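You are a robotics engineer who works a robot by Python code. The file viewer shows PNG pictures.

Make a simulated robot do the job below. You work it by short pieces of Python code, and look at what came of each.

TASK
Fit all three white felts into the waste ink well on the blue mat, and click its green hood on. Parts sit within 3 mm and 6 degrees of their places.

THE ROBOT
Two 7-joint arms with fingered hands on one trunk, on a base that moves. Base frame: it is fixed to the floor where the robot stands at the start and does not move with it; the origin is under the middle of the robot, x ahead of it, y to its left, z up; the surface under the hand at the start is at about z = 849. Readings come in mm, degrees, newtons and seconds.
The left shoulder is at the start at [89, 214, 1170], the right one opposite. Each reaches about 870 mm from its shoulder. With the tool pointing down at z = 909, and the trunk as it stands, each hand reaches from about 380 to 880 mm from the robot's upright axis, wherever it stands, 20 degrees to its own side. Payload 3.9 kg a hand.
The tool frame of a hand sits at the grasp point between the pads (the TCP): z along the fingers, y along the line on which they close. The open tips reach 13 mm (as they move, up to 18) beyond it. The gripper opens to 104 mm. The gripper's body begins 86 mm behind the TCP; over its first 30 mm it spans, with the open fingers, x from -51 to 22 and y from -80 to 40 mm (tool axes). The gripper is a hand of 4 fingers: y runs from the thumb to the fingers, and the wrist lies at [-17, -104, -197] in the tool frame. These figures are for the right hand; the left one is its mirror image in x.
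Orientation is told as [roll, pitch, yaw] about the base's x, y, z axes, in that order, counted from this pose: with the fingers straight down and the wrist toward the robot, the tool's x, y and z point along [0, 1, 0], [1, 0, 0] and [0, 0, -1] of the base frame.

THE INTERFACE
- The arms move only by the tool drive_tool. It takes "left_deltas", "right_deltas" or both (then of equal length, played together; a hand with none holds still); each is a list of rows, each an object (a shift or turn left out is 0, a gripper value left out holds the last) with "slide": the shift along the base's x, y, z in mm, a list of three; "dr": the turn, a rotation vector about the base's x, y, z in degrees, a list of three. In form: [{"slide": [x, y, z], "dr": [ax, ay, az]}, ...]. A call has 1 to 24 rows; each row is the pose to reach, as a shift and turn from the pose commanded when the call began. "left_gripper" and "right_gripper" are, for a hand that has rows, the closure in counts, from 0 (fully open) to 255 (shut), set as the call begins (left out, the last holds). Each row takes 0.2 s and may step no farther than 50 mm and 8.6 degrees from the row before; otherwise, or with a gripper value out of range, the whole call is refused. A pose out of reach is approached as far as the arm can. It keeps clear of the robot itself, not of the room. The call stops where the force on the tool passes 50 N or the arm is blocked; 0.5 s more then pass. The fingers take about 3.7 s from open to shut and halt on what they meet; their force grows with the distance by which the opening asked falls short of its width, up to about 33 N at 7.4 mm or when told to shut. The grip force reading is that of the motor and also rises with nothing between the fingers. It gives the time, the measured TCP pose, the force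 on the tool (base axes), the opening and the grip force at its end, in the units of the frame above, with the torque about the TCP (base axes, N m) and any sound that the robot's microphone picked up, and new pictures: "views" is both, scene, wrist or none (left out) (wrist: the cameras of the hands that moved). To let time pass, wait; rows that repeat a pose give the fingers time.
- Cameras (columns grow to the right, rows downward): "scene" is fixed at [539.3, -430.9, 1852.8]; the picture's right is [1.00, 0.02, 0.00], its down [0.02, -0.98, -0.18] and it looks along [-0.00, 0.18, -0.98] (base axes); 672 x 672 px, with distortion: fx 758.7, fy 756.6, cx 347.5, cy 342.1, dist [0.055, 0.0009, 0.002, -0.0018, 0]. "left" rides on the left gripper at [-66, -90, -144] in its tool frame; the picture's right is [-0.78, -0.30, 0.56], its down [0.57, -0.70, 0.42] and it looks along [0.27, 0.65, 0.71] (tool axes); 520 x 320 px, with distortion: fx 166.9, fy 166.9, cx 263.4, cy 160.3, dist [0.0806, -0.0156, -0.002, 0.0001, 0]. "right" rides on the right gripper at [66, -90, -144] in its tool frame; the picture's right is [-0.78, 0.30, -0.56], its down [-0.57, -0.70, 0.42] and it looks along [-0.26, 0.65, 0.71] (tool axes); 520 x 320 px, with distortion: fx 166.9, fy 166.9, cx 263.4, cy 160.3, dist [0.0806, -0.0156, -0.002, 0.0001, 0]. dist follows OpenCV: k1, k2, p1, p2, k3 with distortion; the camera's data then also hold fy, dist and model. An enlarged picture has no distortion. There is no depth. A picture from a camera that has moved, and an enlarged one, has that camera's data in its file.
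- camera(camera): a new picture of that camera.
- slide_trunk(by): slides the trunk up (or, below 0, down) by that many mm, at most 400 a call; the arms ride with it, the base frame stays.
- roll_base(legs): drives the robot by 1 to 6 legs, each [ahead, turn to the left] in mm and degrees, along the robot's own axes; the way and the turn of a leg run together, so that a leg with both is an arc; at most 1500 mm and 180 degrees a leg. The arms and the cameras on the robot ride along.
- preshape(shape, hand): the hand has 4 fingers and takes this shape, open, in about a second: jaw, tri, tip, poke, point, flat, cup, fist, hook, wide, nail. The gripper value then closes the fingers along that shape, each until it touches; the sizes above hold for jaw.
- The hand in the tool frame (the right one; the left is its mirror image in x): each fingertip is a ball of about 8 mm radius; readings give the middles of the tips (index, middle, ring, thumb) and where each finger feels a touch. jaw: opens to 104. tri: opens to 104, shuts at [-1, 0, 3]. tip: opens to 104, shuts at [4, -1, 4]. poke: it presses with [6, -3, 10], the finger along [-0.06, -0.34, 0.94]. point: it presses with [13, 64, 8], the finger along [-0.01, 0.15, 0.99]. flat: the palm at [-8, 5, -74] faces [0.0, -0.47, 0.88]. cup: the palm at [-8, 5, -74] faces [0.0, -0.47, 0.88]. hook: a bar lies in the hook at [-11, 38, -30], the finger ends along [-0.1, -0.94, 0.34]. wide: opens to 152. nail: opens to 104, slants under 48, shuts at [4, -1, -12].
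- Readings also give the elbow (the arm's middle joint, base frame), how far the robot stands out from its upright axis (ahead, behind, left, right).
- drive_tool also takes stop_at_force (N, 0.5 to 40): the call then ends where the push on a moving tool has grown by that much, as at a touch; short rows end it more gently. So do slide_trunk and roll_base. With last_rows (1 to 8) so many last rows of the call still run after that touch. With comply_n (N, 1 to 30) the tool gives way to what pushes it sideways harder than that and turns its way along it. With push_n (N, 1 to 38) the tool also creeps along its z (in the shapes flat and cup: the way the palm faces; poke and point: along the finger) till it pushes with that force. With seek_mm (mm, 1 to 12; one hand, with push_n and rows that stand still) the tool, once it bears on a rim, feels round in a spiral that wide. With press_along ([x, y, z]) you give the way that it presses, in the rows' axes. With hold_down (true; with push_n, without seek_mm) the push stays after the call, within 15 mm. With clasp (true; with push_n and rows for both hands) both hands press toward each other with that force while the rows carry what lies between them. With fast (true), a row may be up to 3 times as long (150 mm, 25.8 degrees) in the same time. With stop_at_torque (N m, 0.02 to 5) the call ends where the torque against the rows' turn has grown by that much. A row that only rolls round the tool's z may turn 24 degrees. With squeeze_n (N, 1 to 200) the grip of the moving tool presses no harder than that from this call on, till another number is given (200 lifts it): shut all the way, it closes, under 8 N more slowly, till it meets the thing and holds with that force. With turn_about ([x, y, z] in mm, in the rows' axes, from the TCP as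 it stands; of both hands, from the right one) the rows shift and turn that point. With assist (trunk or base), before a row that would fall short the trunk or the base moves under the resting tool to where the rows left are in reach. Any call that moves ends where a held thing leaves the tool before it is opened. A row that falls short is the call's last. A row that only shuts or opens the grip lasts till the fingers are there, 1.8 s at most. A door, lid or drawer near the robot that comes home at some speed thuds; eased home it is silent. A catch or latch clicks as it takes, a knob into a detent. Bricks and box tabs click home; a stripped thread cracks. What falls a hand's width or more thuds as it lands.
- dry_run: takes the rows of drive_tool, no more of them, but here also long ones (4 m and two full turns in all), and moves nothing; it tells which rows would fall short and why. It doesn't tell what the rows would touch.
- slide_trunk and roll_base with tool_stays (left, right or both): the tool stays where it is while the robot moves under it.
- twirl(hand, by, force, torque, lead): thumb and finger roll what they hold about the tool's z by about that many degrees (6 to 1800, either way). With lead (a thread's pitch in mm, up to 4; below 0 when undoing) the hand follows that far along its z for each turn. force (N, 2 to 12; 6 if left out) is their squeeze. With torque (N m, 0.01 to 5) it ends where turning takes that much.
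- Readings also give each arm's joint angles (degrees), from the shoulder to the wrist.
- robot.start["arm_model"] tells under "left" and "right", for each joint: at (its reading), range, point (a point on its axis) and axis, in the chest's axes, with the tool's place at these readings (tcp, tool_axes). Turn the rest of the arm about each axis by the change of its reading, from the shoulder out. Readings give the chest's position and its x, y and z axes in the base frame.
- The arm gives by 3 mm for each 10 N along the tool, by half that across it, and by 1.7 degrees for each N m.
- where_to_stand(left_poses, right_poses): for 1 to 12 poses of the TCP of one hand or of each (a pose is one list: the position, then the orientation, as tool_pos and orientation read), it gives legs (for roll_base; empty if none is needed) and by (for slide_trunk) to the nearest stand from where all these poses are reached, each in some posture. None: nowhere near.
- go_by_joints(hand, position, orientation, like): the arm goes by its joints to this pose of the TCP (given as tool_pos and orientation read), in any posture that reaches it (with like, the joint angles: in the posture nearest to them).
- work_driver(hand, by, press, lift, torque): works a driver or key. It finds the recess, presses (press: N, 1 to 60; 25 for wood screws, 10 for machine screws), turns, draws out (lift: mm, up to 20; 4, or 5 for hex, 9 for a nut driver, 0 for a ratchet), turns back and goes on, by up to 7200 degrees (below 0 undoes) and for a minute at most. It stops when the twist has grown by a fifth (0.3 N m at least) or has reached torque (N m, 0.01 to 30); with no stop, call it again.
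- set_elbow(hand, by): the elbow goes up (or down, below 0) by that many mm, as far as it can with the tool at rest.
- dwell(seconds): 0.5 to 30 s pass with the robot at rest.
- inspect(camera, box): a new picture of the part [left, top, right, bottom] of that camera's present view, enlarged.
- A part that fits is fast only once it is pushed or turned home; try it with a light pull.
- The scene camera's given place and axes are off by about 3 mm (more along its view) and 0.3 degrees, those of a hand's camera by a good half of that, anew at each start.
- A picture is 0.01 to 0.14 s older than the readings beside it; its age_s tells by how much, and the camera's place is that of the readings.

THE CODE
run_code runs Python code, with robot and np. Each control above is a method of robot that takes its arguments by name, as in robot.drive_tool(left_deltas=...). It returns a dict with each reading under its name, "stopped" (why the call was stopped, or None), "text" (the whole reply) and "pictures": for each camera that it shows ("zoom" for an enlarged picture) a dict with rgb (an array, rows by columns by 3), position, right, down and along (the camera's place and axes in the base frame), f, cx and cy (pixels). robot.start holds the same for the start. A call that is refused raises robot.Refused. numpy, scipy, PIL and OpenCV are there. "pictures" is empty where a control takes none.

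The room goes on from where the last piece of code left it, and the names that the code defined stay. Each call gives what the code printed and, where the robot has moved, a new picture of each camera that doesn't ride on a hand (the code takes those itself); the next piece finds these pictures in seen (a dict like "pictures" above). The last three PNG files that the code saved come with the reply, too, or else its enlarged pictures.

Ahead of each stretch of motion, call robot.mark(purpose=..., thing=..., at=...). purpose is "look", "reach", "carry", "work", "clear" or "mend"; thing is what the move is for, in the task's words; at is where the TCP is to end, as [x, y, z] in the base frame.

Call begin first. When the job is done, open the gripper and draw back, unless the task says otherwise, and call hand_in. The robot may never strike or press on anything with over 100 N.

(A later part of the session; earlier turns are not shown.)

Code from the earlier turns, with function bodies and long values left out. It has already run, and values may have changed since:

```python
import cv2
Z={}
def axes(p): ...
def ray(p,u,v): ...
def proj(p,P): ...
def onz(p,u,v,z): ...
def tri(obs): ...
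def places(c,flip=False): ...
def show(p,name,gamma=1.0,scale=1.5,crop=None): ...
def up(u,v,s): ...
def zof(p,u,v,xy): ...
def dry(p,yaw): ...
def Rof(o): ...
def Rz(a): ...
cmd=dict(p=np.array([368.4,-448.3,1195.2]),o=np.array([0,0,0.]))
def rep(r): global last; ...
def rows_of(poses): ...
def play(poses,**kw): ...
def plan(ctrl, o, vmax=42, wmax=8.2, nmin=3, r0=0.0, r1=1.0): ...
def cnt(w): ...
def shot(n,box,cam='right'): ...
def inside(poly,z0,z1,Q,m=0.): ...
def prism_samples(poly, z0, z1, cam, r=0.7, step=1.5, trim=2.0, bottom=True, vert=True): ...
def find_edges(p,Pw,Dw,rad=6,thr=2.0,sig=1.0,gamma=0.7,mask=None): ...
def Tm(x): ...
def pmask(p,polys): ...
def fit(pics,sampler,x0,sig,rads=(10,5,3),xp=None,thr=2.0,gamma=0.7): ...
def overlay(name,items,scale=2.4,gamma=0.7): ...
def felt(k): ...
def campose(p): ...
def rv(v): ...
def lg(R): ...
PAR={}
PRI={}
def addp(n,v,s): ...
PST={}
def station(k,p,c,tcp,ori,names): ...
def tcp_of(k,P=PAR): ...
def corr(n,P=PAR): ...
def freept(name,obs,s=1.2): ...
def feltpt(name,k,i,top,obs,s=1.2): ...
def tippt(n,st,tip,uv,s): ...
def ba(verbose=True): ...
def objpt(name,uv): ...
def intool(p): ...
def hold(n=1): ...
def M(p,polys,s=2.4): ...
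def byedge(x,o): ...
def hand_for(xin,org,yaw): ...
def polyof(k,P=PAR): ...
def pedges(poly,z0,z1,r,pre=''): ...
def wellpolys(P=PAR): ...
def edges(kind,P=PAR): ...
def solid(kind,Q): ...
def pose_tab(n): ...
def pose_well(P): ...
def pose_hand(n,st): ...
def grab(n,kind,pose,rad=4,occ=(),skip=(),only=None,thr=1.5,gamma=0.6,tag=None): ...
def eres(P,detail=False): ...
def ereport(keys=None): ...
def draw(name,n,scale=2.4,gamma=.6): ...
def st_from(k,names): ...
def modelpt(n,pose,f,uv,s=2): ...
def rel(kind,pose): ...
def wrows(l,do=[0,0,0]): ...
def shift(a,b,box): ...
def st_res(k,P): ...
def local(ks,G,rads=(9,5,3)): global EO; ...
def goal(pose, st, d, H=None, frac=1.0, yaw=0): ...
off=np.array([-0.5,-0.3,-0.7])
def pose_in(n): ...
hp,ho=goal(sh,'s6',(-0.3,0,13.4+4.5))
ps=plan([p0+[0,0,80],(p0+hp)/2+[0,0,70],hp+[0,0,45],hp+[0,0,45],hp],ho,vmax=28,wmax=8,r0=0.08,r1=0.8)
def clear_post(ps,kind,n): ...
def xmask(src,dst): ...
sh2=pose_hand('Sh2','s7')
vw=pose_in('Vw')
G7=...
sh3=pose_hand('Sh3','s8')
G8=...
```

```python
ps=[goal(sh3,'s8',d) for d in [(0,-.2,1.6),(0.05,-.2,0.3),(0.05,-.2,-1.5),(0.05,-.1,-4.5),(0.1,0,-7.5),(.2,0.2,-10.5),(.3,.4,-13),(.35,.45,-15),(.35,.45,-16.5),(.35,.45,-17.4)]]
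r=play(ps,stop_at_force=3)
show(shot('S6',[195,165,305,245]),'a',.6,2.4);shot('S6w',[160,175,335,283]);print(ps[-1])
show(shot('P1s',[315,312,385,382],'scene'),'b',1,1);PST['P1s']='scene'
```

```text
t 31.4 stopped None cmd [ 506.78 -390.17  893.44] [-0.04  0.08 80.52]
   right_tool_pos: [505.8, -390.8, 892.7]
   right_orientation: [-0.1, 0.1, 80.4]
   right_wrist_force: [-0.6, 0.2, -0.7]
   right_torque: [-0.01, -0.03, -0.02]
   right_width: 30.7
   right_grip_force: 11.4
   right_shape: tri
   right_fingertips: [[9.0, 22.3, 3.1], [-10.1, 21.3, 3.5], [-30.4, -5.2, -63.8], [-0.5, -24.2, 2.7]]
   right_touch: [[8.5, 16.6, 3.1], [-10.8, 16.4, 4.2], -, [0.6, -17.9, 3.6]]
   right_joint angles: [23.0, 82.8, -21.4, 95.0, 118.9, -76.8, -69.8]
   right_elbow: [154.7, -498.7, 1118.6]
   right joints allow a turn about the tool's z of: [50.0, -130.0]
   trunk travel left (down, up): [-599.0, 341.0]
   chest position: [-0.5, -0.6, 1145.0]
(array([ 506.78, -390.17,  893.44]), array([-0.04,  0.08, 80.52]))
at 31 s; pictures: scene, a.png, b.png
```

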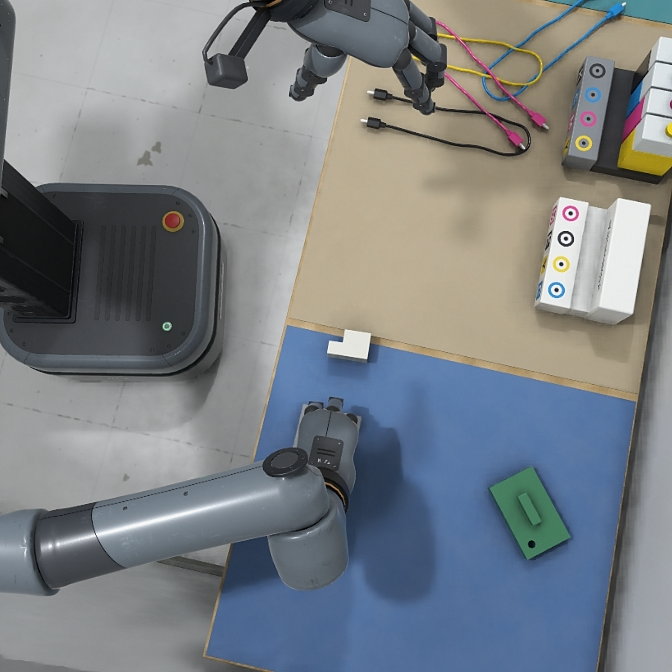

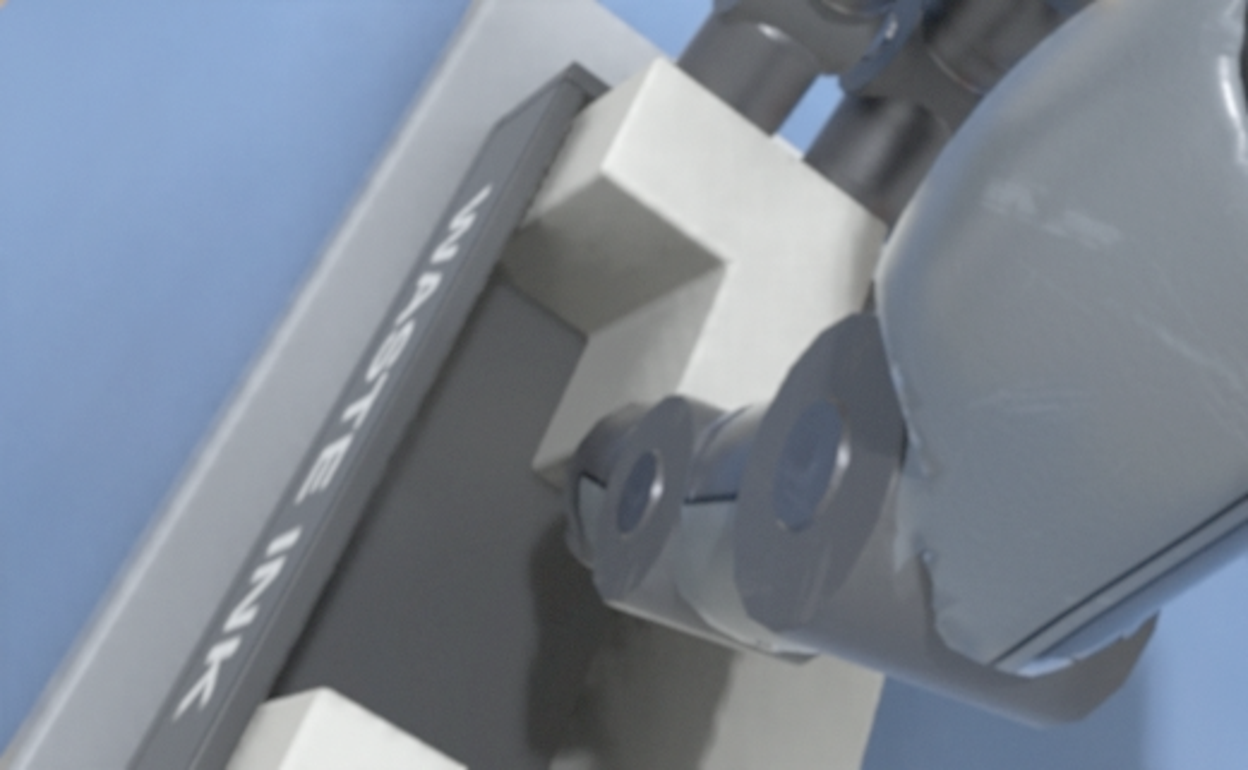

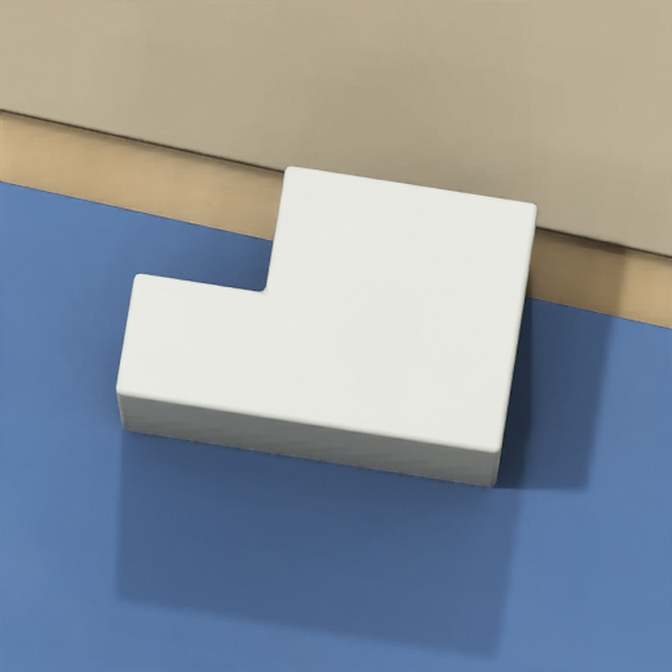

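```python
p0=cmd['p'].copy()
robot.mark(purpose='clear',thing='white felt (S-shaped)',at=p0.tolist())
r=play(hold(1),right_gripper=cnt(46))
gp=np.r_[objpt('P0',[-8.7,-6.5]),PAR['tab'][0]+PAR['FH'][0]-0.6]-off;gy=PAR['P0'][2]+0.5
print(gp,gy)
ps=plan([p0+[0,0,45],p0+[0,0,55],gp+[0,0,85],gp+[0,0,26]],[0,0,gy],vmax=28)
for p,o in ps:print(p,o)
t=robot.dry_run(right_deltas=rows_of(ps))['text'];print(t)
if t.startswith('every'):
    robot.mark(purpose='reach',thing='white felt (P-shaped)',at=gp.tolist())
    r=play(ps,right_gripper=cnt(50))
    show(shot('P1',[180,165,300,239]),'a',.7,2.4);show(shot('P1w',[263,410,375,522],'scene'),'b',.6,1.5);PST['P1w']='scene'
```

```text
t 33.0 stopped None cmd [ 506.78 -390.17  893.44] [-0.04  0.08 80.52]
   right_tool_pos: [505.9, -390.5, 892.8]
   right_orientation: [-0.1, 0.1, 80.4]
   right_wrist_force: [0.6, 0.3, 0.3]
   right_mean force: [0.2, 0.12, -0.07]
   right_torque: [-0.02, 0.03, 0.03]
   right_width: 45.8
   right_grip_force: 0.0
   right_shape: tri
   right_fingertips: [[10.1, 31.3, 3.6], [-10.7, 31.0, 4.3], [-29.9, -6.6, -55.9], [0.3, -32.1, 3.7]]
   right_joint angles: [23.0, 82.8, -21.4, 95.0, 119.0, -76.7, -69.8]
   right_elbow: [154.7, -498.7, 1118.6]
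   right joints allow a turn about the tool's z of: [50.0, -130.0]
   trunk travel left (down, up): [-599.0, 341.0]
   chest position: [-0.4, -0.6, 1145.0]
[ 547.97 -260.37  881.52] 82.65634717010185
[ 506.78 -390.16  897.92] [-0.03  0.07 80.62]
[ 506.99 -389.48  911.34] [-0.03  0.06 80.86]
[ 509.87 -380.43  931.11] [-0.03  0.06 81.1 ]
[ 517.12 -357.59  942.7 ] [-0.02  0.05 81.34]
[ 525.16 -332.24  946.34] [-0.02  0.04 81.59]
[ 533.28 -306.67  945.03] [-0.01  0.03 81.83]
[ 541.09 -282.04  937.92] [-0.01  0.02 82.07]
[ 546.4  -265.33  924.38] [-0.01  0.01 82.32]
[ 547.88 -260.66  911.99] [-0.    0.   82.56]
[ 547.97 -260.37  907.52] [ 0.    0.   82.66]
every row is in reach
right fingertips at the last pose, as now bent (base frame): [[541.0, -229.0, 903.0], [562.0, -231.0, 903.0], [576.0, -271.0, 962.0], [543.0, -292.0, 904.0]]
t 35.4 stopped None cmd [ 547.97 -260.37  907.52] [ 0.    0.   82.66]
   right_tool_pos: [547.6, -261.2, 905.6]
   right_orientation: [0.3, 0.3, 82.5]
   right_wrist_force: [0.3, 0.7, -0.3]
   right_torque: [0.01, -0.01, -0.01]
   right_width: 49.0
   right_grip_force: 0.1
   right_shape: tri
   right_fingertips: [[10.0, 32.5, 4.1], [-11.1, 33.0, 3.5], [-30.2, -6.5, -54.0], [0.1, -34.2, 3.0]]
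   right_joint angles: [37.5, 70.5, -30.6, 101.0, 107.6, -75.1, -52.7]
   right_elbow: [215.3, -471.2, 1089.4]
   right joints allow a turn about the tool's z of: [190.0, -140.0]
   trunk travel left (down, up): [-599.0, 341.0]
   chest position: [-0.3, 1.0, 1146.1]
at 35 s; pictures: scene, a.png, b.png
```

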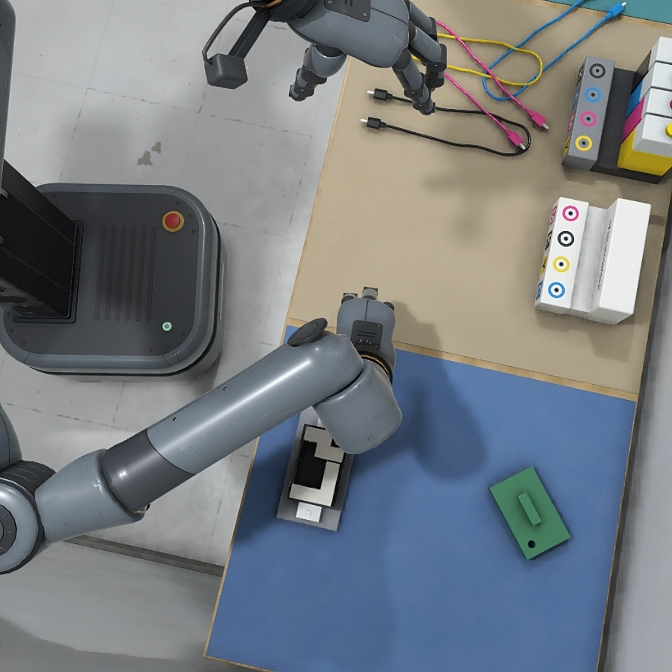

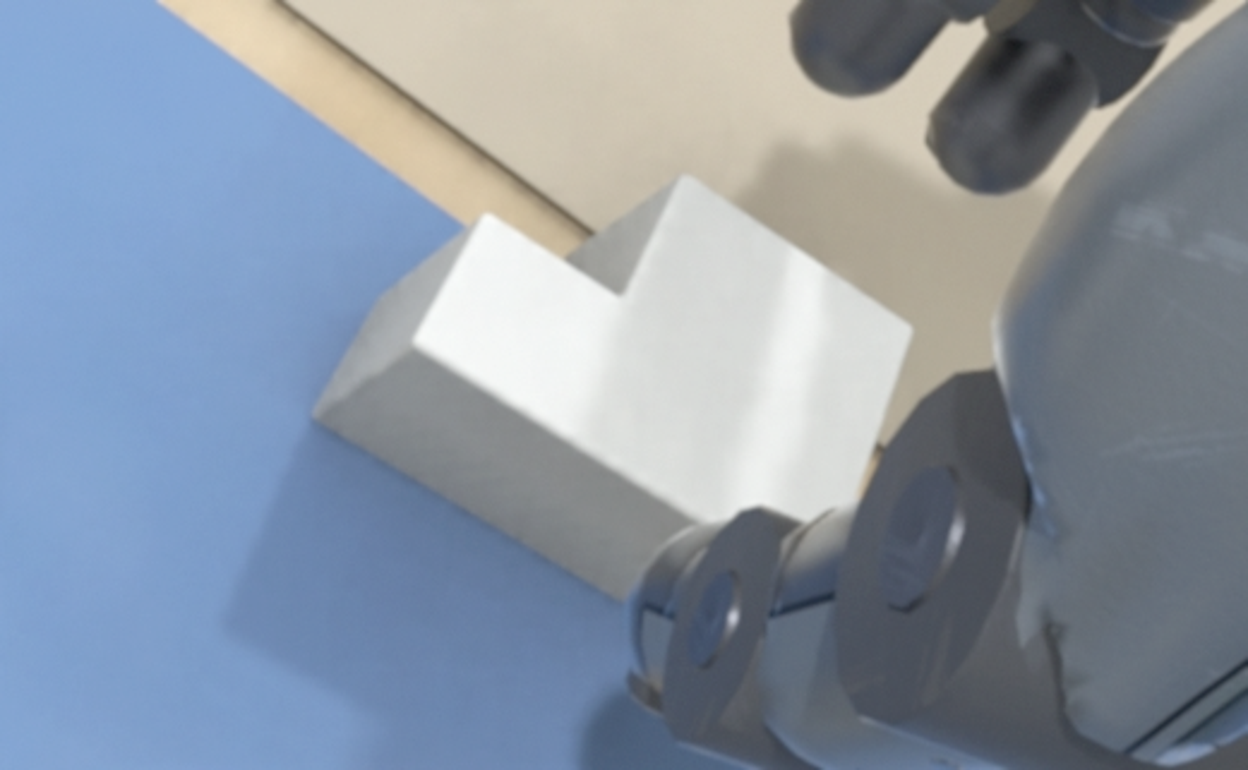

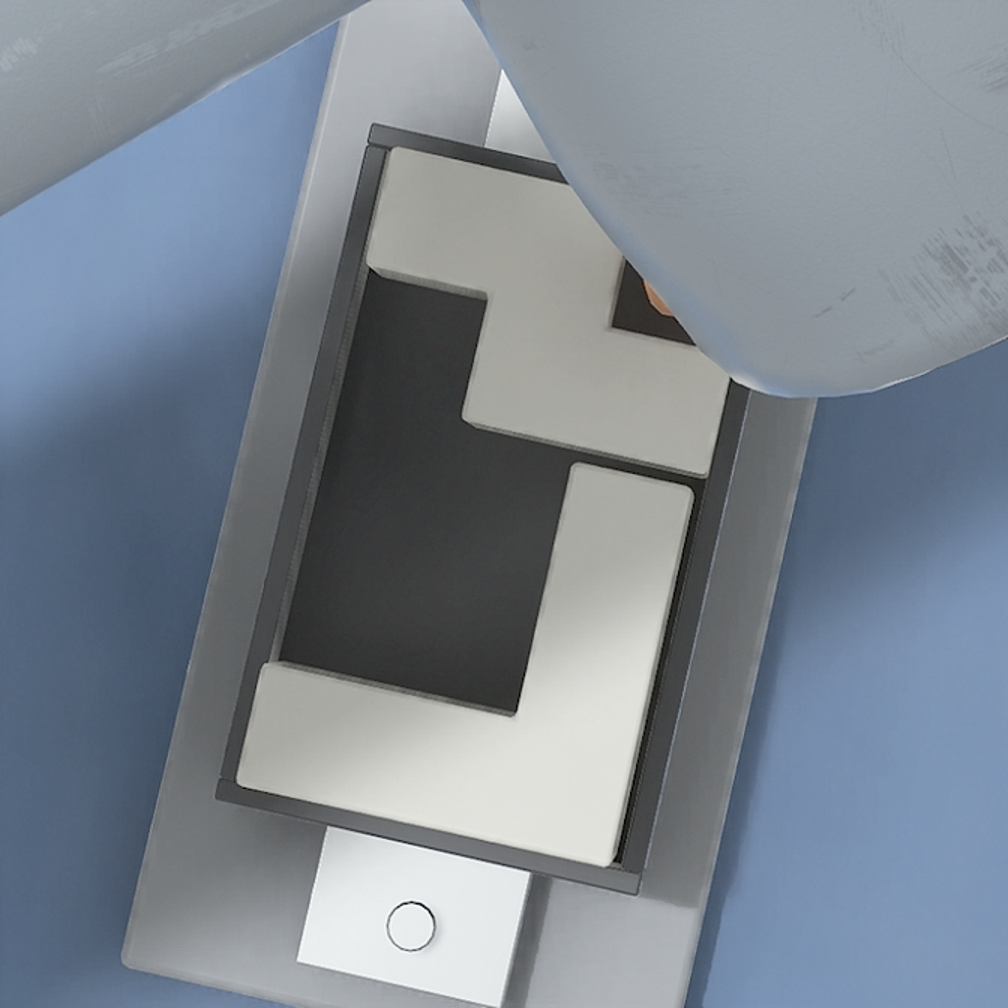

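```python
addp('Sw',[0,0,.3,0,0,0],[3,3,.1,.05,.05,3]);sw=pose_in('Sw');M(Z['P1w'],[[(440,0),(560,200),(700,385),(790,420),(1008,400),(1008,0)]],1.5)
local(['Sw'],[('P1w','S',sw,dict(only=[f't{i}' for i in range(8)]))],rads=(5,3))
st_from('s9',['P1']);xmask('S1','P1')
local(['s9'],[('P1','P',pose_tab('P0'),{})])
R,t=tcp_of('s9');Ro_,to=pose_tab('P0')(PAR);cur=Ro_.T@(t-to);print('tcp in P',cur)
d=np.array([-8.7,-6.5,-0.7])-cur
if abs(d[:2]).max()<2.5:
    gp=cmd['p']+Ro_@d
    robot.mark(purpose='reach',thing='white felt (P-shaped)',at=gp.tolist())
    r=play(plan([gp],cmd['o'],vmax=10),right_gripper=cnt(45))
    shot('P2',[180,160,300,234])
    r=play(hold(2),right_gripper=255,squeeze_n=12)
    shot('P3',[180,160,300,234])
    show(Z['P2'],'a',.7,2.4);show(Z['P3'],'b',.7,2.4)
```

```text
Sw [0.58 0.73 0.31 0.   0.   0.21] +- [0.1  0.06 0.1  0.05 0.05 0.2 ]
('P1w', 'S') 16 rms 1.24 [('t5', -2.8)]
s9 [-0.53 -0.75 -0.97 -0.16  0.27 -0.16] +- [0.11 0.14 0.25 0.08 0.08 0.08]
('P1', 'P') 22 rms 0.74 []
tcp in P [-9.15 -6.53 25.13]
t 36.5 stopped None cmd [ 548.   -259.92  881.69] [ 0.    0.   82.66]
   right_tool_pos: [546.8, -258.8, 879.6]
   right_orientation: [0.3, 0.3, 82.5]
   right_wrist_force: [0.4, -0.2, 0.0]
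   right_torque: [0.01, 0.0, 0.02]
   right_width: 44.3
   right_grip_force: 0.1
   right_shape: tri
   right_fingertips: [[9.4, 29.9, 3.7], [-10.0, 29.6, 3.7], [-30.2, -6.5, -54.0], [-0.2, -31.1, 3.3]]
   right_joint angles: [35.8, 69.0, -31.8, 100.3, 105.8, -73.2, -54.2]
   right_elbow: [216.9, -468.3, 1080.6]
   right joints allow a turn about the tool's z of: [190.0, -140.0]
   trunk travel left (down, up): [-599.0, 341.0]
   chest position: [-0.2, 0.9, 1146.1]
t 38.2 stopped None cmd [ 548.   -259.92  881.69] [ 0.    0.   82.66]
   right_tool_pos: [546.9, -258.9, 880.1]
   right_orientation: [0.3, 0.3, 82.5]
   right_wrist_force: [0.1, -1.0, 0.8]
   right_mean force: [0.02, 0.08, 0.21]
   right_torque: [0.02, 0.02, -0.01]
   right_width: 30.1
   right_grip_force: 11.8
   right_shape: tri
   right_fingertips: [[9.2, 21.9, 3.5], [-11.0, 21.5, 4.4], [-29.7, -6.7, -61.4], [0.6, -25.2, 3.5]]
   right_touch: [[9.2, 15.9, 3.5], [-11.4, 16.0, 3.7], -, [-0.7, -19.3, 2.9]]
   right_joint angles: [35.8, 69.0, -31.8, 100.3, 105.8, -73.2, -54.2]
   right_elbow: [216.9, -468.3, 1080.6]
   right joints allow a turn about the tool's z of: [190.0, -140.0]
   trunk travel left (down, up): [-599.0, 341.0]
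   chest position: [-0.2, 1.0, 1146.1]
at 38 s; pictures: scene, a.png, b.png
```

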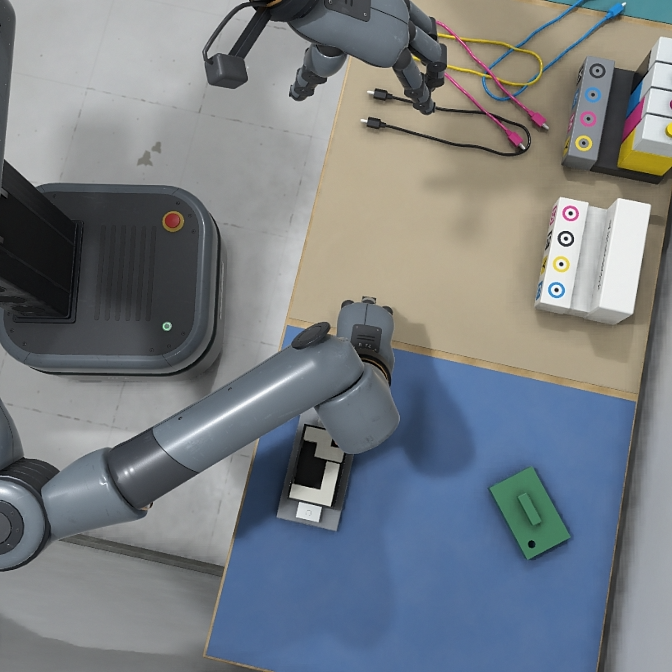

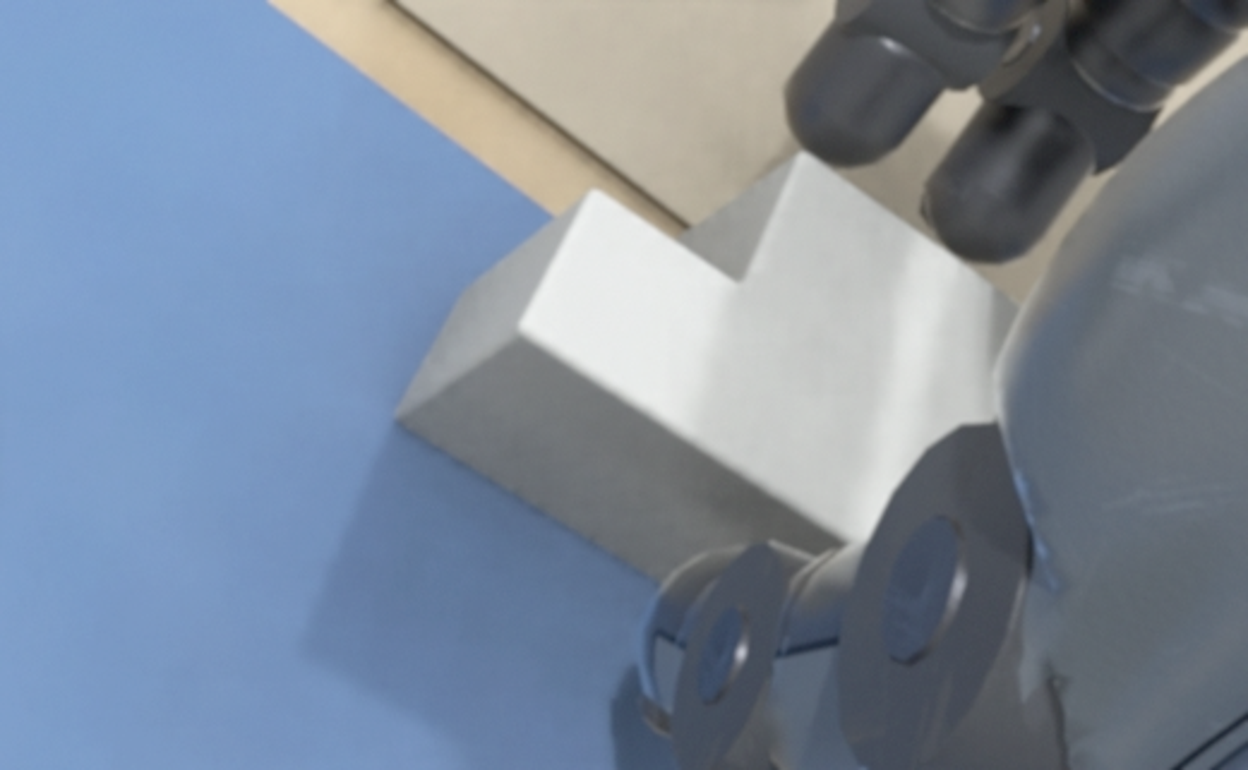

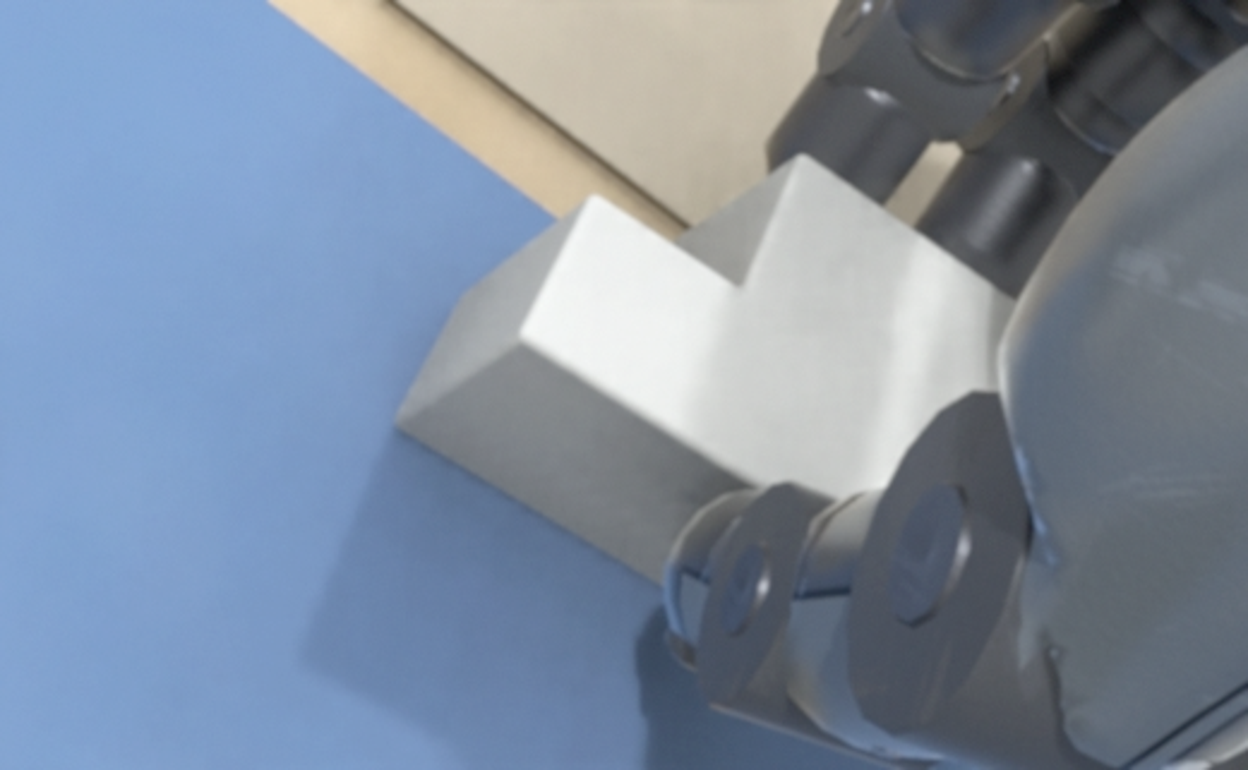

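```python
st_from('s10',['P2','P3']);xmask('S2','P2');xmask('S3','P3')
addp('Ph',[8,6.5,1,0,0,0.5],[5]*6);ph=pose_hand('Ph','s10')
local(['s10','Ph'],[('P2','P',pose_tab('P0'),{}),('P3','P',ph,{})])
hp,ho=goal(ph,'s10',(-1.3,0.1,13.7+5));hp+=PAR['s10'][:3]-[-0.3,-0.5,-1.1];print(hp,ho)
p0=cmd['p'].copy()
ps=plan([p0+[0,0,85],(p0+hp)/2+[0,0,70],hp+[0,0,45],hp],ho,vmax=28,wmax=8.2,r0=0.08,r1=0.92)
clear_post(ps,'P','Ph')
t=robot.dry_run(right_deltas=rows_of(ps))['text'];print(t)
if t.startswith('every'):
    robot.mark(purpose='carry',thing='white felt (P-shaped)',at=(hp-[0,0,24]).tolist())
    r=play(ps)
    show(shot('P4',[165,165,295,245]),'a',.6,2.4);show(shot('P4w',[160,165,335,273]),'b',.55,2.4)
    show(shot('P4s',[285,425,355,495],'scene'),'c',.6,1.5);PST['P4s']='scene'
```

```text
s10 [-0.75 -0.11 -1.29 -0.23  0.28 -0.19] +- [0.1  0.15 0.27 0.09 0.08 0.08]
Ph [ 7.68  6.16  1.4  -0.32 -0.38  0.2 ] +- [0.29 0.13 0.47 0.26 0.29 0.21]
('P2', 'P') 22 rms 1.32 [('t0', 3.5), ('t0', 3.2)]
('P3', 'P') 20 rms 0.84 []
[ 495.9  -422.96  929.34] [  0.07   0.11 -11.52]
[ 547.99 -259.94  883.87] [ 0.    0.   82.66] side gap 106.2 over -54.5
[ 547.89 -260.26  890.42] [ 0.    0.   81.38] side gap 105.9 over -47.9
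[ 547.41 -261.75  901.22] [ 0.01  0.01 75.38] side gap 103.7 over -37.0
[ 546.01 -266.16  915.77] [ 0.01  0.02 67.42] side gap 96.6 over -22.3
[ 542.86 -276.01  932.31] [ 0.02  0.03 59.46] side gap 84.0 over -5.6
[ 538.09 -290.95  946.14] [ 0.02  0.04 51.49] side gap 66.7 over 8.4
[ 532.43 -308.66  955.76] [ 0.03  0.05 43.53] side gap 47.5 over 18.2
[ 526.32 -327.76  961.82] [ 0.04  0.06 35.57] side gap 28.9 over 24.4
[ 520.01 -347.5   964.92] [ 0.04  0.07 27.6 ] side gap 15.2 over 27.5
[ 513.63 -367.47  965.28] [ 0.05  0.08 19.64] side gap -0.3 over 27.9
[ 507.31 -387.26  962.63] [ 0.05  0.08 11.68] side gap 0.3 over 25.3
[ 501.68 -404.88  956.36] [0.06 0.09 3.72] side gap 7.7 over 18.9
[ 497.96 -416.52  947.32] [ 0.07  0.1  -4.25] side gap 15.9 over 9.8
[ 496.3  -421.71  937.94] [  0.07   0.11 -10.24] side gap 21.7 over 0.4
[ 495.92 -422.89  931.52] [  0.07   0.11 -11.52] side gap 23.1 over -6.0
[ 495.9  -422.96  929.34] [  0.07   0.11 -11.52] side gap 23.2 over -8.2
every row is in reach
right fingertips at the last pose, as now bent (base frame): [[518.0, -419.0, 924.0], [514.0, -438.0, 924.0], [482.0, -451.0, 990.0], [471.0, -418.0, 926.0]]
t 41.9 stopped None cmd [ 495.9  -422.96  929.34] [  0.07   0.11 -11.52]
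   right_tool_pos: [494.7, -423.4, 927.2]
   right_orientation: [-0.1, 0.1, -11.6]
   right_wrist_force: [0.5, -0.7, 0.5]
   right_torque: [0.02, -0.01, -0.02]
   right_width: 30.3
   right_grip_force: 12.5
   right_shape: tri
   right_fingertips: [[9.2, 21.9, 3.5], [-11.0, 21.5, 4.4], [-29.8, -3.8, -64.1], [0.0, -24.4, 2.0]]
   right_touch: [[8.4, 17.4, 3.9], [-11.3, 15.7, 4.1], -, [-0.6, -19.1, 1.7]]
   right_joint angles: [7.3, 124.9, -34.2, 129.4, 57.7, -27.0, 73.8]
   right_elbow: [87.9, -467.9, 1302.5]
   right joints allow a turn about the tool's z of: [120.0, -10.0]
   trunk travel left (down, up): [-599.0, 341.0]
   chest position: [-0.3, 0.9, 1145.7]
at 42 s; pictures: scene, a.png, b.png, c.png
```

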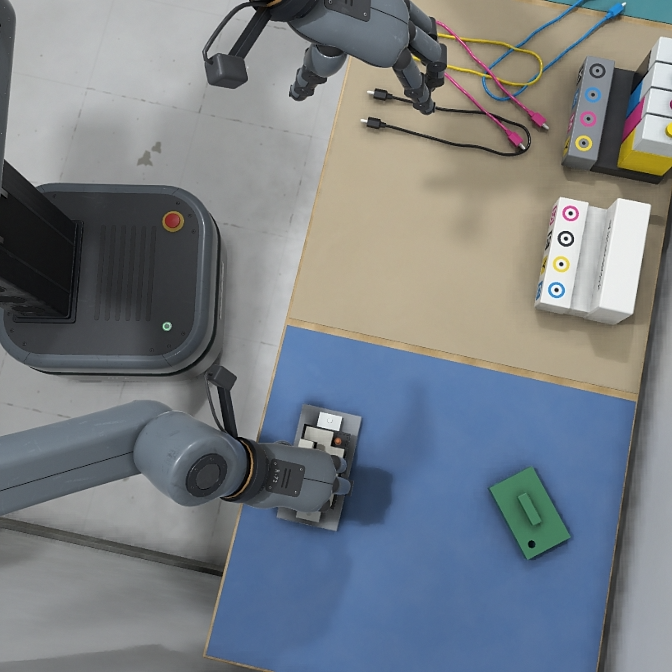

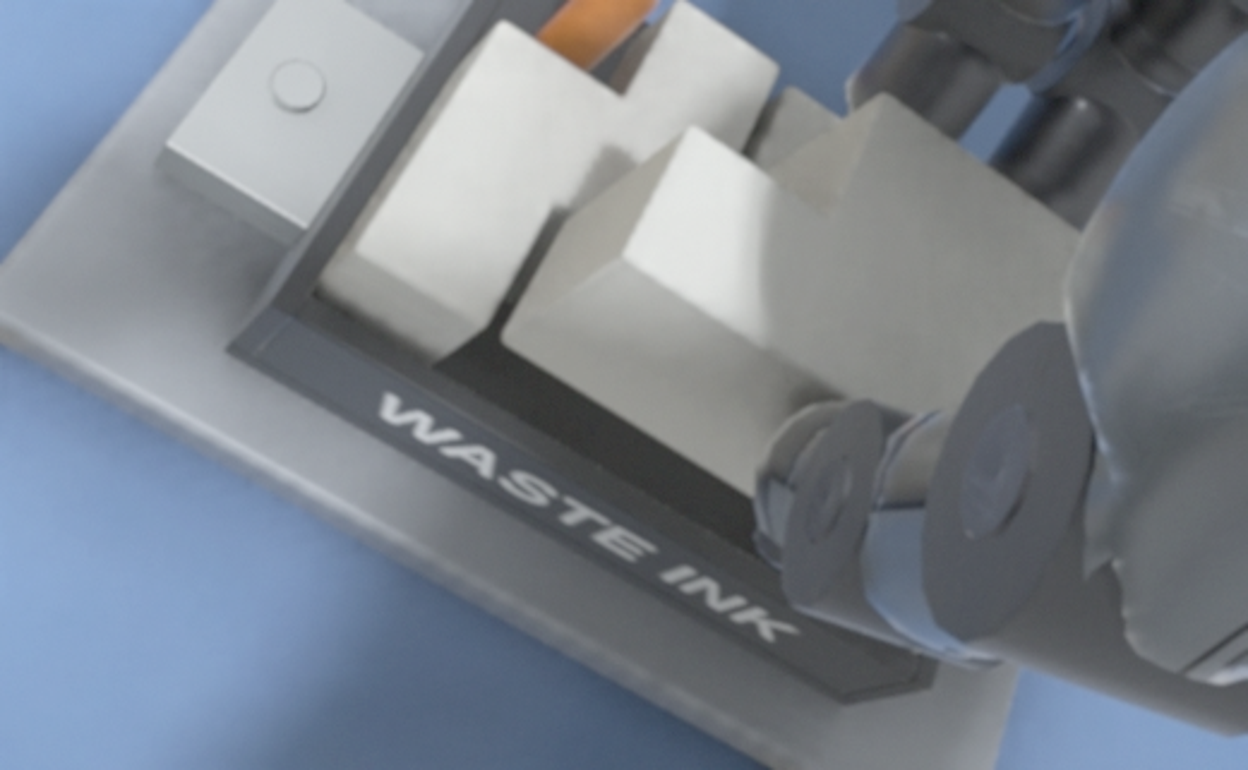

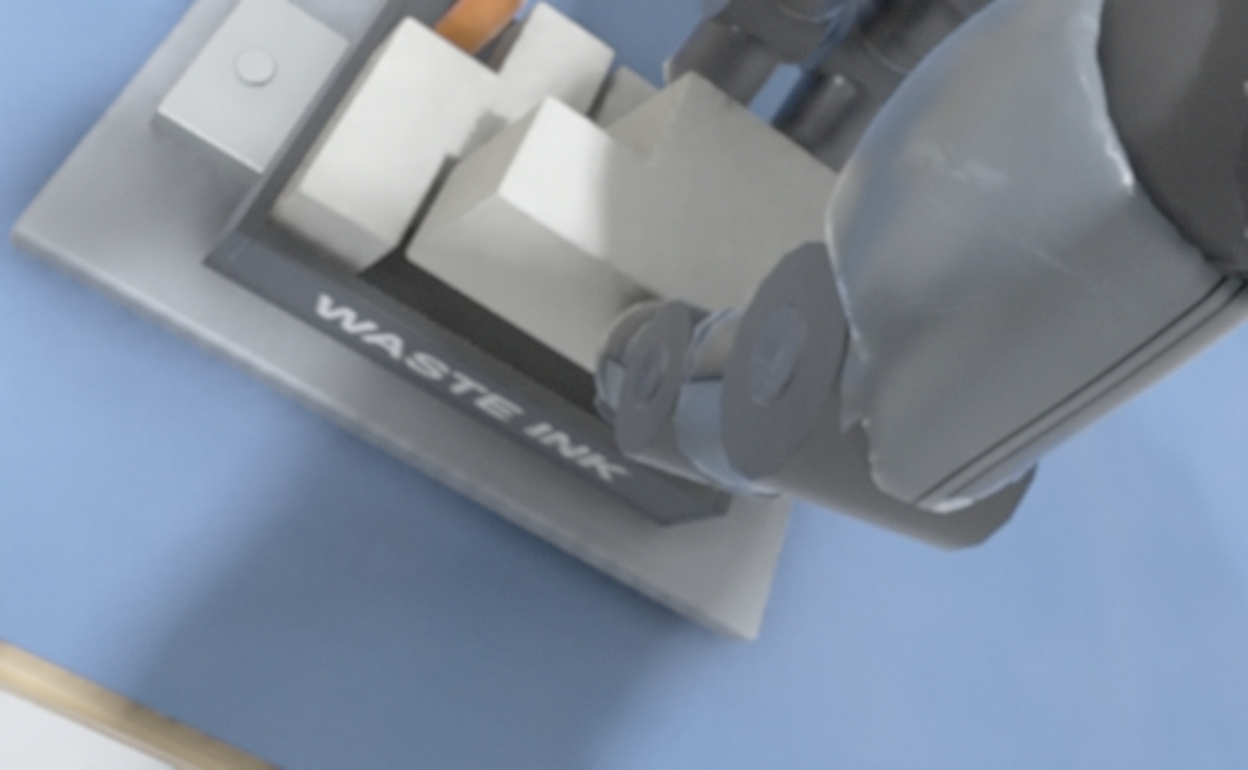

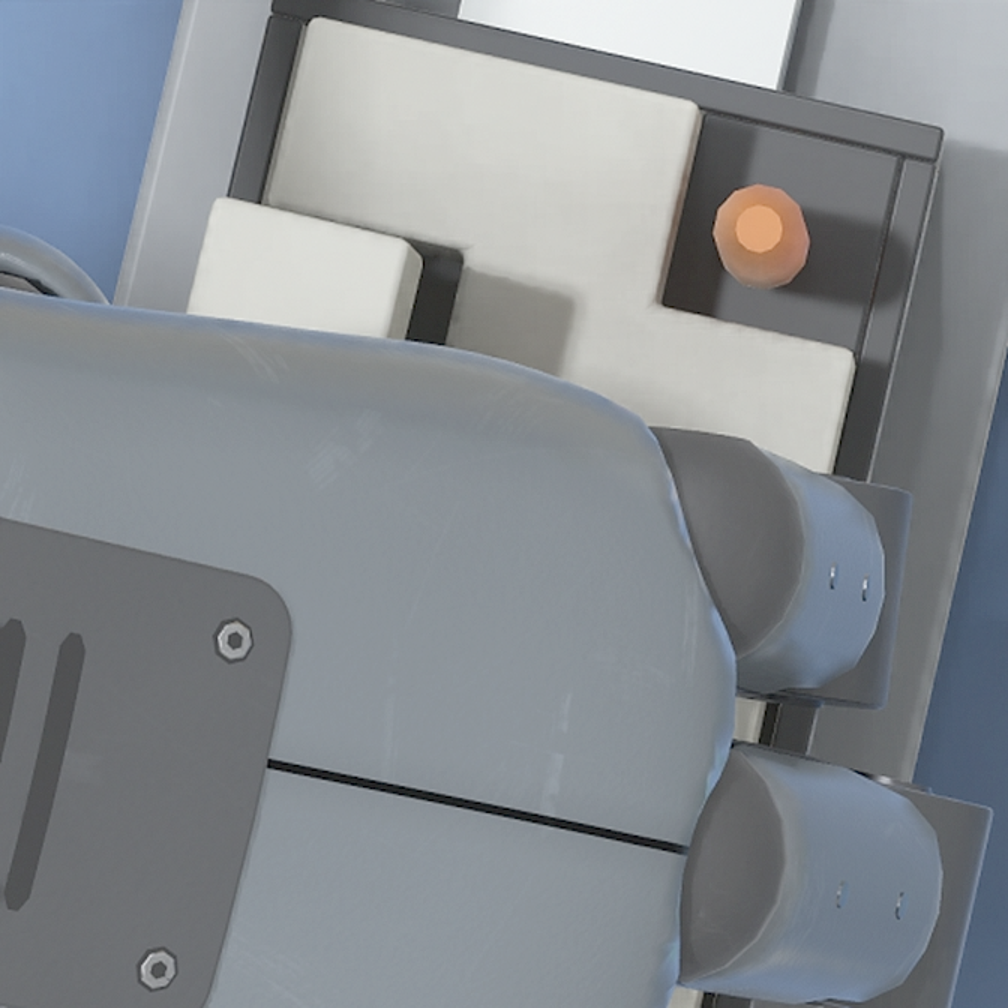

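```python
st_from('s11',['P4','P4w']);xmask('S4','P4');xmask('S4','P4w')
M(Z['P4s'],[[(0,275),(450,335),(640,410),(760,425),(930,480),(1008,1008),(0,1008)]],1.5)
addp('Ph2',PAR['Ph'],[1,1,.6,2,2,3]);ph2=pose_hand('Ph2','s11')
def GP(a,b,c,ph): return [(a,'P',ph,dict(skip=['v2'])),(c,'P',ph,dict(only=['t3','t4','t5','b3'])),(a,'S',sw,dict(occ=[('P',ph),('W',pose_well)])),(c,'S',sw,dict(only=['t1','t2','t4','t5'],occ=[('P',ph)])),
  (a,'W',pose_well,dict(occ=[('P',ph),('V',vw),('S',sw)],thr=.6,only=['ov0','ov3','it0','ot3','ob2']))]
local(['s11','Ph2','Sw'],GP('P4','P4w','P4s',ph2),rads=(8,5,3,3))
rel('P',ph2);draw('a','P4');draw('b','P4s',1.5)
```

```text
s11 [-0.93 -0.47 -1.62 -0.11  0.05 -0.13] +- [0.11 0.09 0.24 0.07 0.08 0.07]
Ph2 [ 7.75  6.11  1.56  0.49  0.37 -0.78] +- [0.15 0.1  0.23 0.26 0.18 0.26]
Sw [0.73 0.68 0.31 0.   0.   0.11] +- [0.09 0.04 0.09 0.05 0.05 0.12]
('P4', 'P') 18 rms 0.99 []
('P4s', 'P') 8 rms 0.28 []
('P4', 'S') 22 rms 1.32 [('v2', 3.3), ('v2', 3.6), ('v5', 2.5)]
('P4s', 'S') 8 rms 1.07 []
('P4', 'W') 10 rms 0.82 []
angles in well [ 0.45  0.51 -0.91]
[[-26.53 -26.53  -2.55   0.64  18.36]
 [  8.53 -26.53  -2.55   0.09  18.05]
 [  8.53   8.53  -2.     0.08  18.33]
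 [ -9.47   8.53  -1.99   0.37  18.48]
 [ -9.47  26.53  -1.71   0.36  18.62]
 [-26.53  26.53  -1.7    0.63  18.78]]
at 42 s; pictures: a.png, b.png
```

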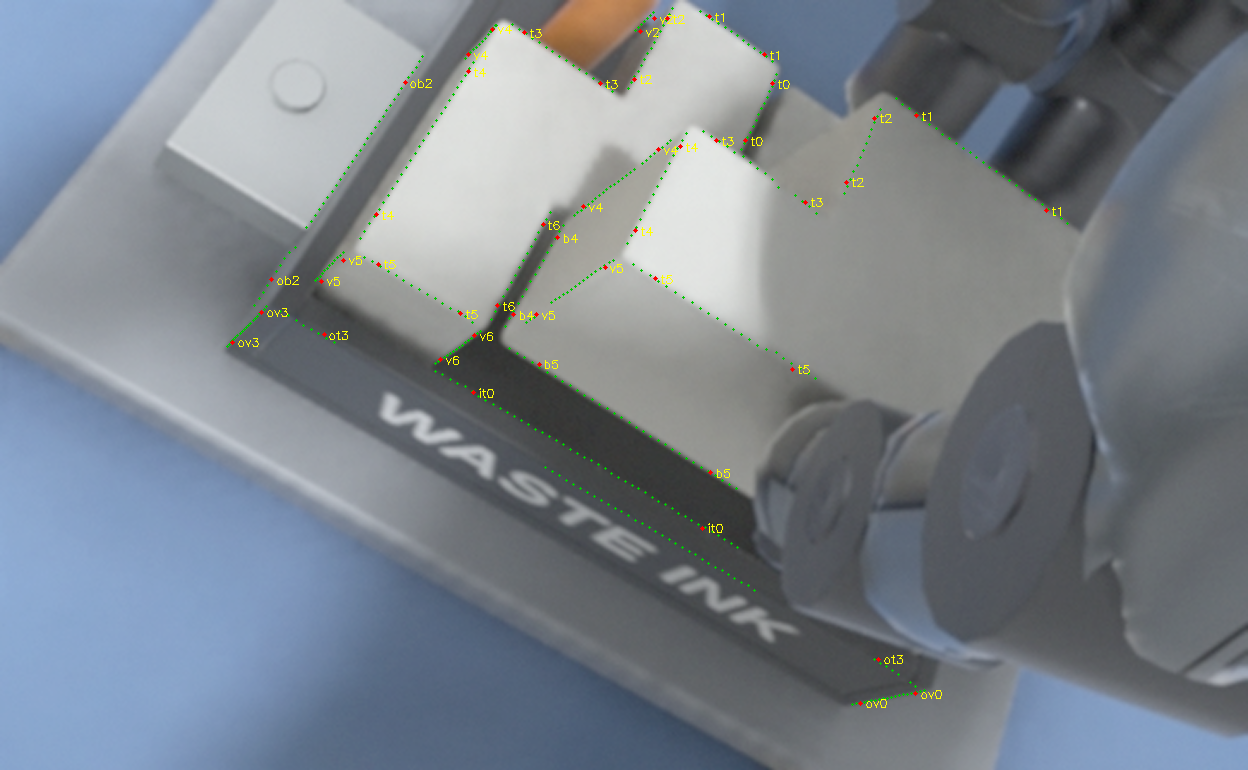

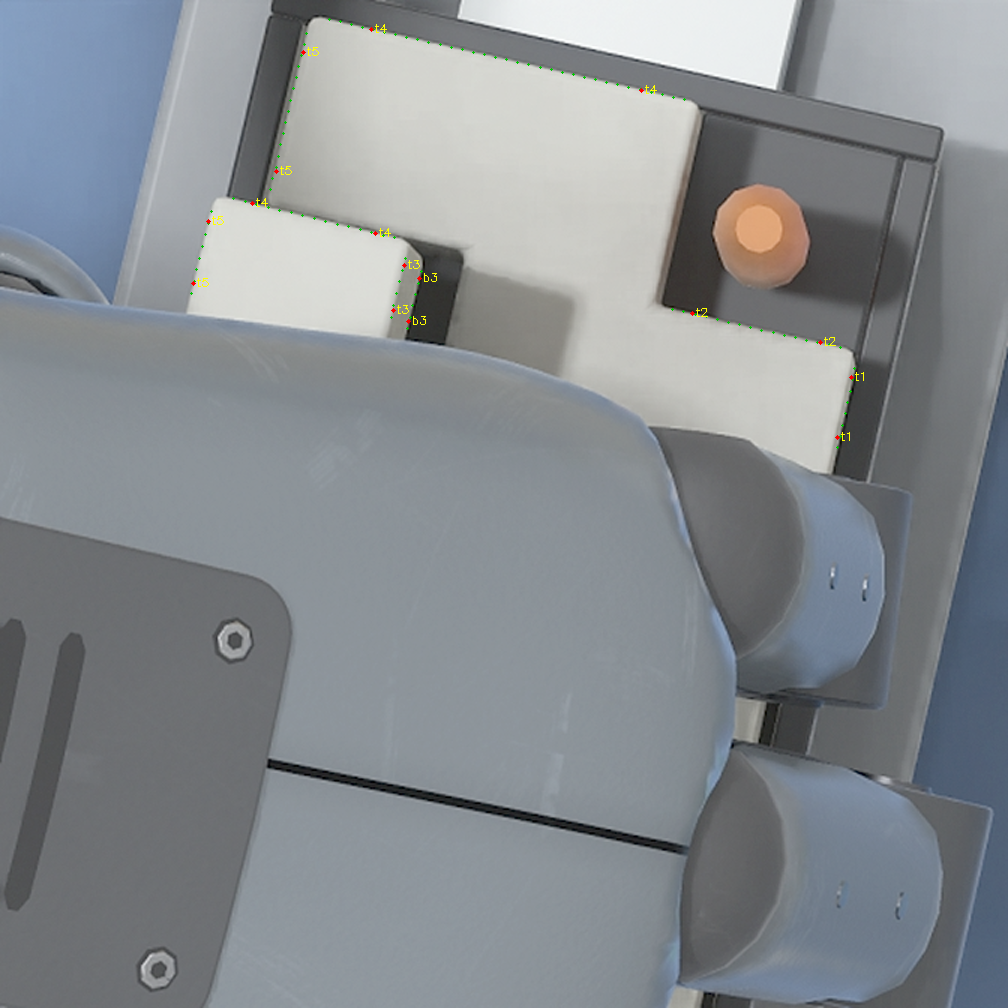

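```python
r=play([goal(ph2,'s11',d,yaw=0.1) for d in [(-1.5,.15,16.8),(-1.3,.12,14.5),(-1.2,.12,11.5),(-.6,.12,8),(0,.12,4.8),(.2,.12,2.4)]],stop_at_force=3)
shot('P5',[165,165,295,245]);shot('P5s',[285,425,355,495],'scene');PST['P5s']='scene'
st_from('s12',['P5']);xmask('S4','P5');M(Z['P5s'],[[(0,290),(450,350),(640,420),(760,440),(930,490),(1008,1008),(0,1008)]],1.5)
addp('Ph3',PAR['Ph2'],[1,1,.4,2,2,3]);ph3=pose_hand('Ph3','s12');PAR['s12']=PAR['s11'].copy()
G=GP('P5',None,'P5s',ph3);G[0][3].update(occ=[('S',sw),('V',vw)]);G[1][3].update(only=['t3','t4','t5'])
local(['s12','Ph3'],G,rads=(6,4,3))
rel('P',ph3);draw('a','P5');draw('b','P5s',1.5)
```

```text
t 43.6 stopped None cmd [ 498.03 -423.4   913.39] [ -0.38  -0.39 -10.51]
   right_tool_pos: [497.1, -424.6, 913.0]
   right_orientation: [-0.6, -0.5, -10.6]
   right_wrist_force: [-0.2, -0.5, 0.2]
   right_torque: [-0.01, -0.01, 0.0]
   right_width: 30.4
   right_grip_force: 11.6
   right_shape: tri
   right_fingertips: [[8.9, 21.0, 4.2], [-11.0, 21.5, 4.4], [-29.8, -3.8, -64.1], [-0.4, -24.2, 2.8]]
   right_touch: [[9.4, 15.6, 3.4], [-11.4, 17.0, 4.1], -, [-1.5, -19.1, 3.2]]
   right_joint angles: [6.6, 121.3, -35.1, 128.2, 52.2, -27.6, 75.0]
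   right_elbow: [88.6, -477.7, 1284.8]
   right joints allow a turn about the tool's z of: [120.0, -10.0]
   trunk travel left (down, up): [-599.0, 341.0]
   chest position: [-0.2, 0.9, 1145.7]
s12 [-0.5  -0.88 -1.11 -0.16 -0.04 -0.13] +- [0.09 0.08 0.21 0.08 0.08 0.07]
Ph3 [7.26 6.01 1.54 0.44 0.12 0.69] +- [0.14 0.11 0.21 0.29 0.3  0.28]
('P5', 'P') 18 rms 1.16 []
('P5s', 'P') 6 rms 0.16 []
('P5', 'S') 18 rms 0.58 []
('P5s', 'S') 8 rms 1.09 []
('P5', 'W') 10 rms 0.70 []
angles in well [-0.09 -0.33  1.56]
[[-26.53 -26.53   1.13  -1.05   2.79]
 [  8.53 -26.53   1.11  -0.1    2.99]
 [  8.53   8.53   0.16  -0.11   2.94]
 [ -9.47   8.53   0.16  -0.6    2.83]
 [ -9.47  26.53  -0.33  -0.61   2.8 ]
 [-26.53  26.53  -0.32  -1.07   2.7 ]]
at 44 s; pictures: scene, a.png, b.png
```

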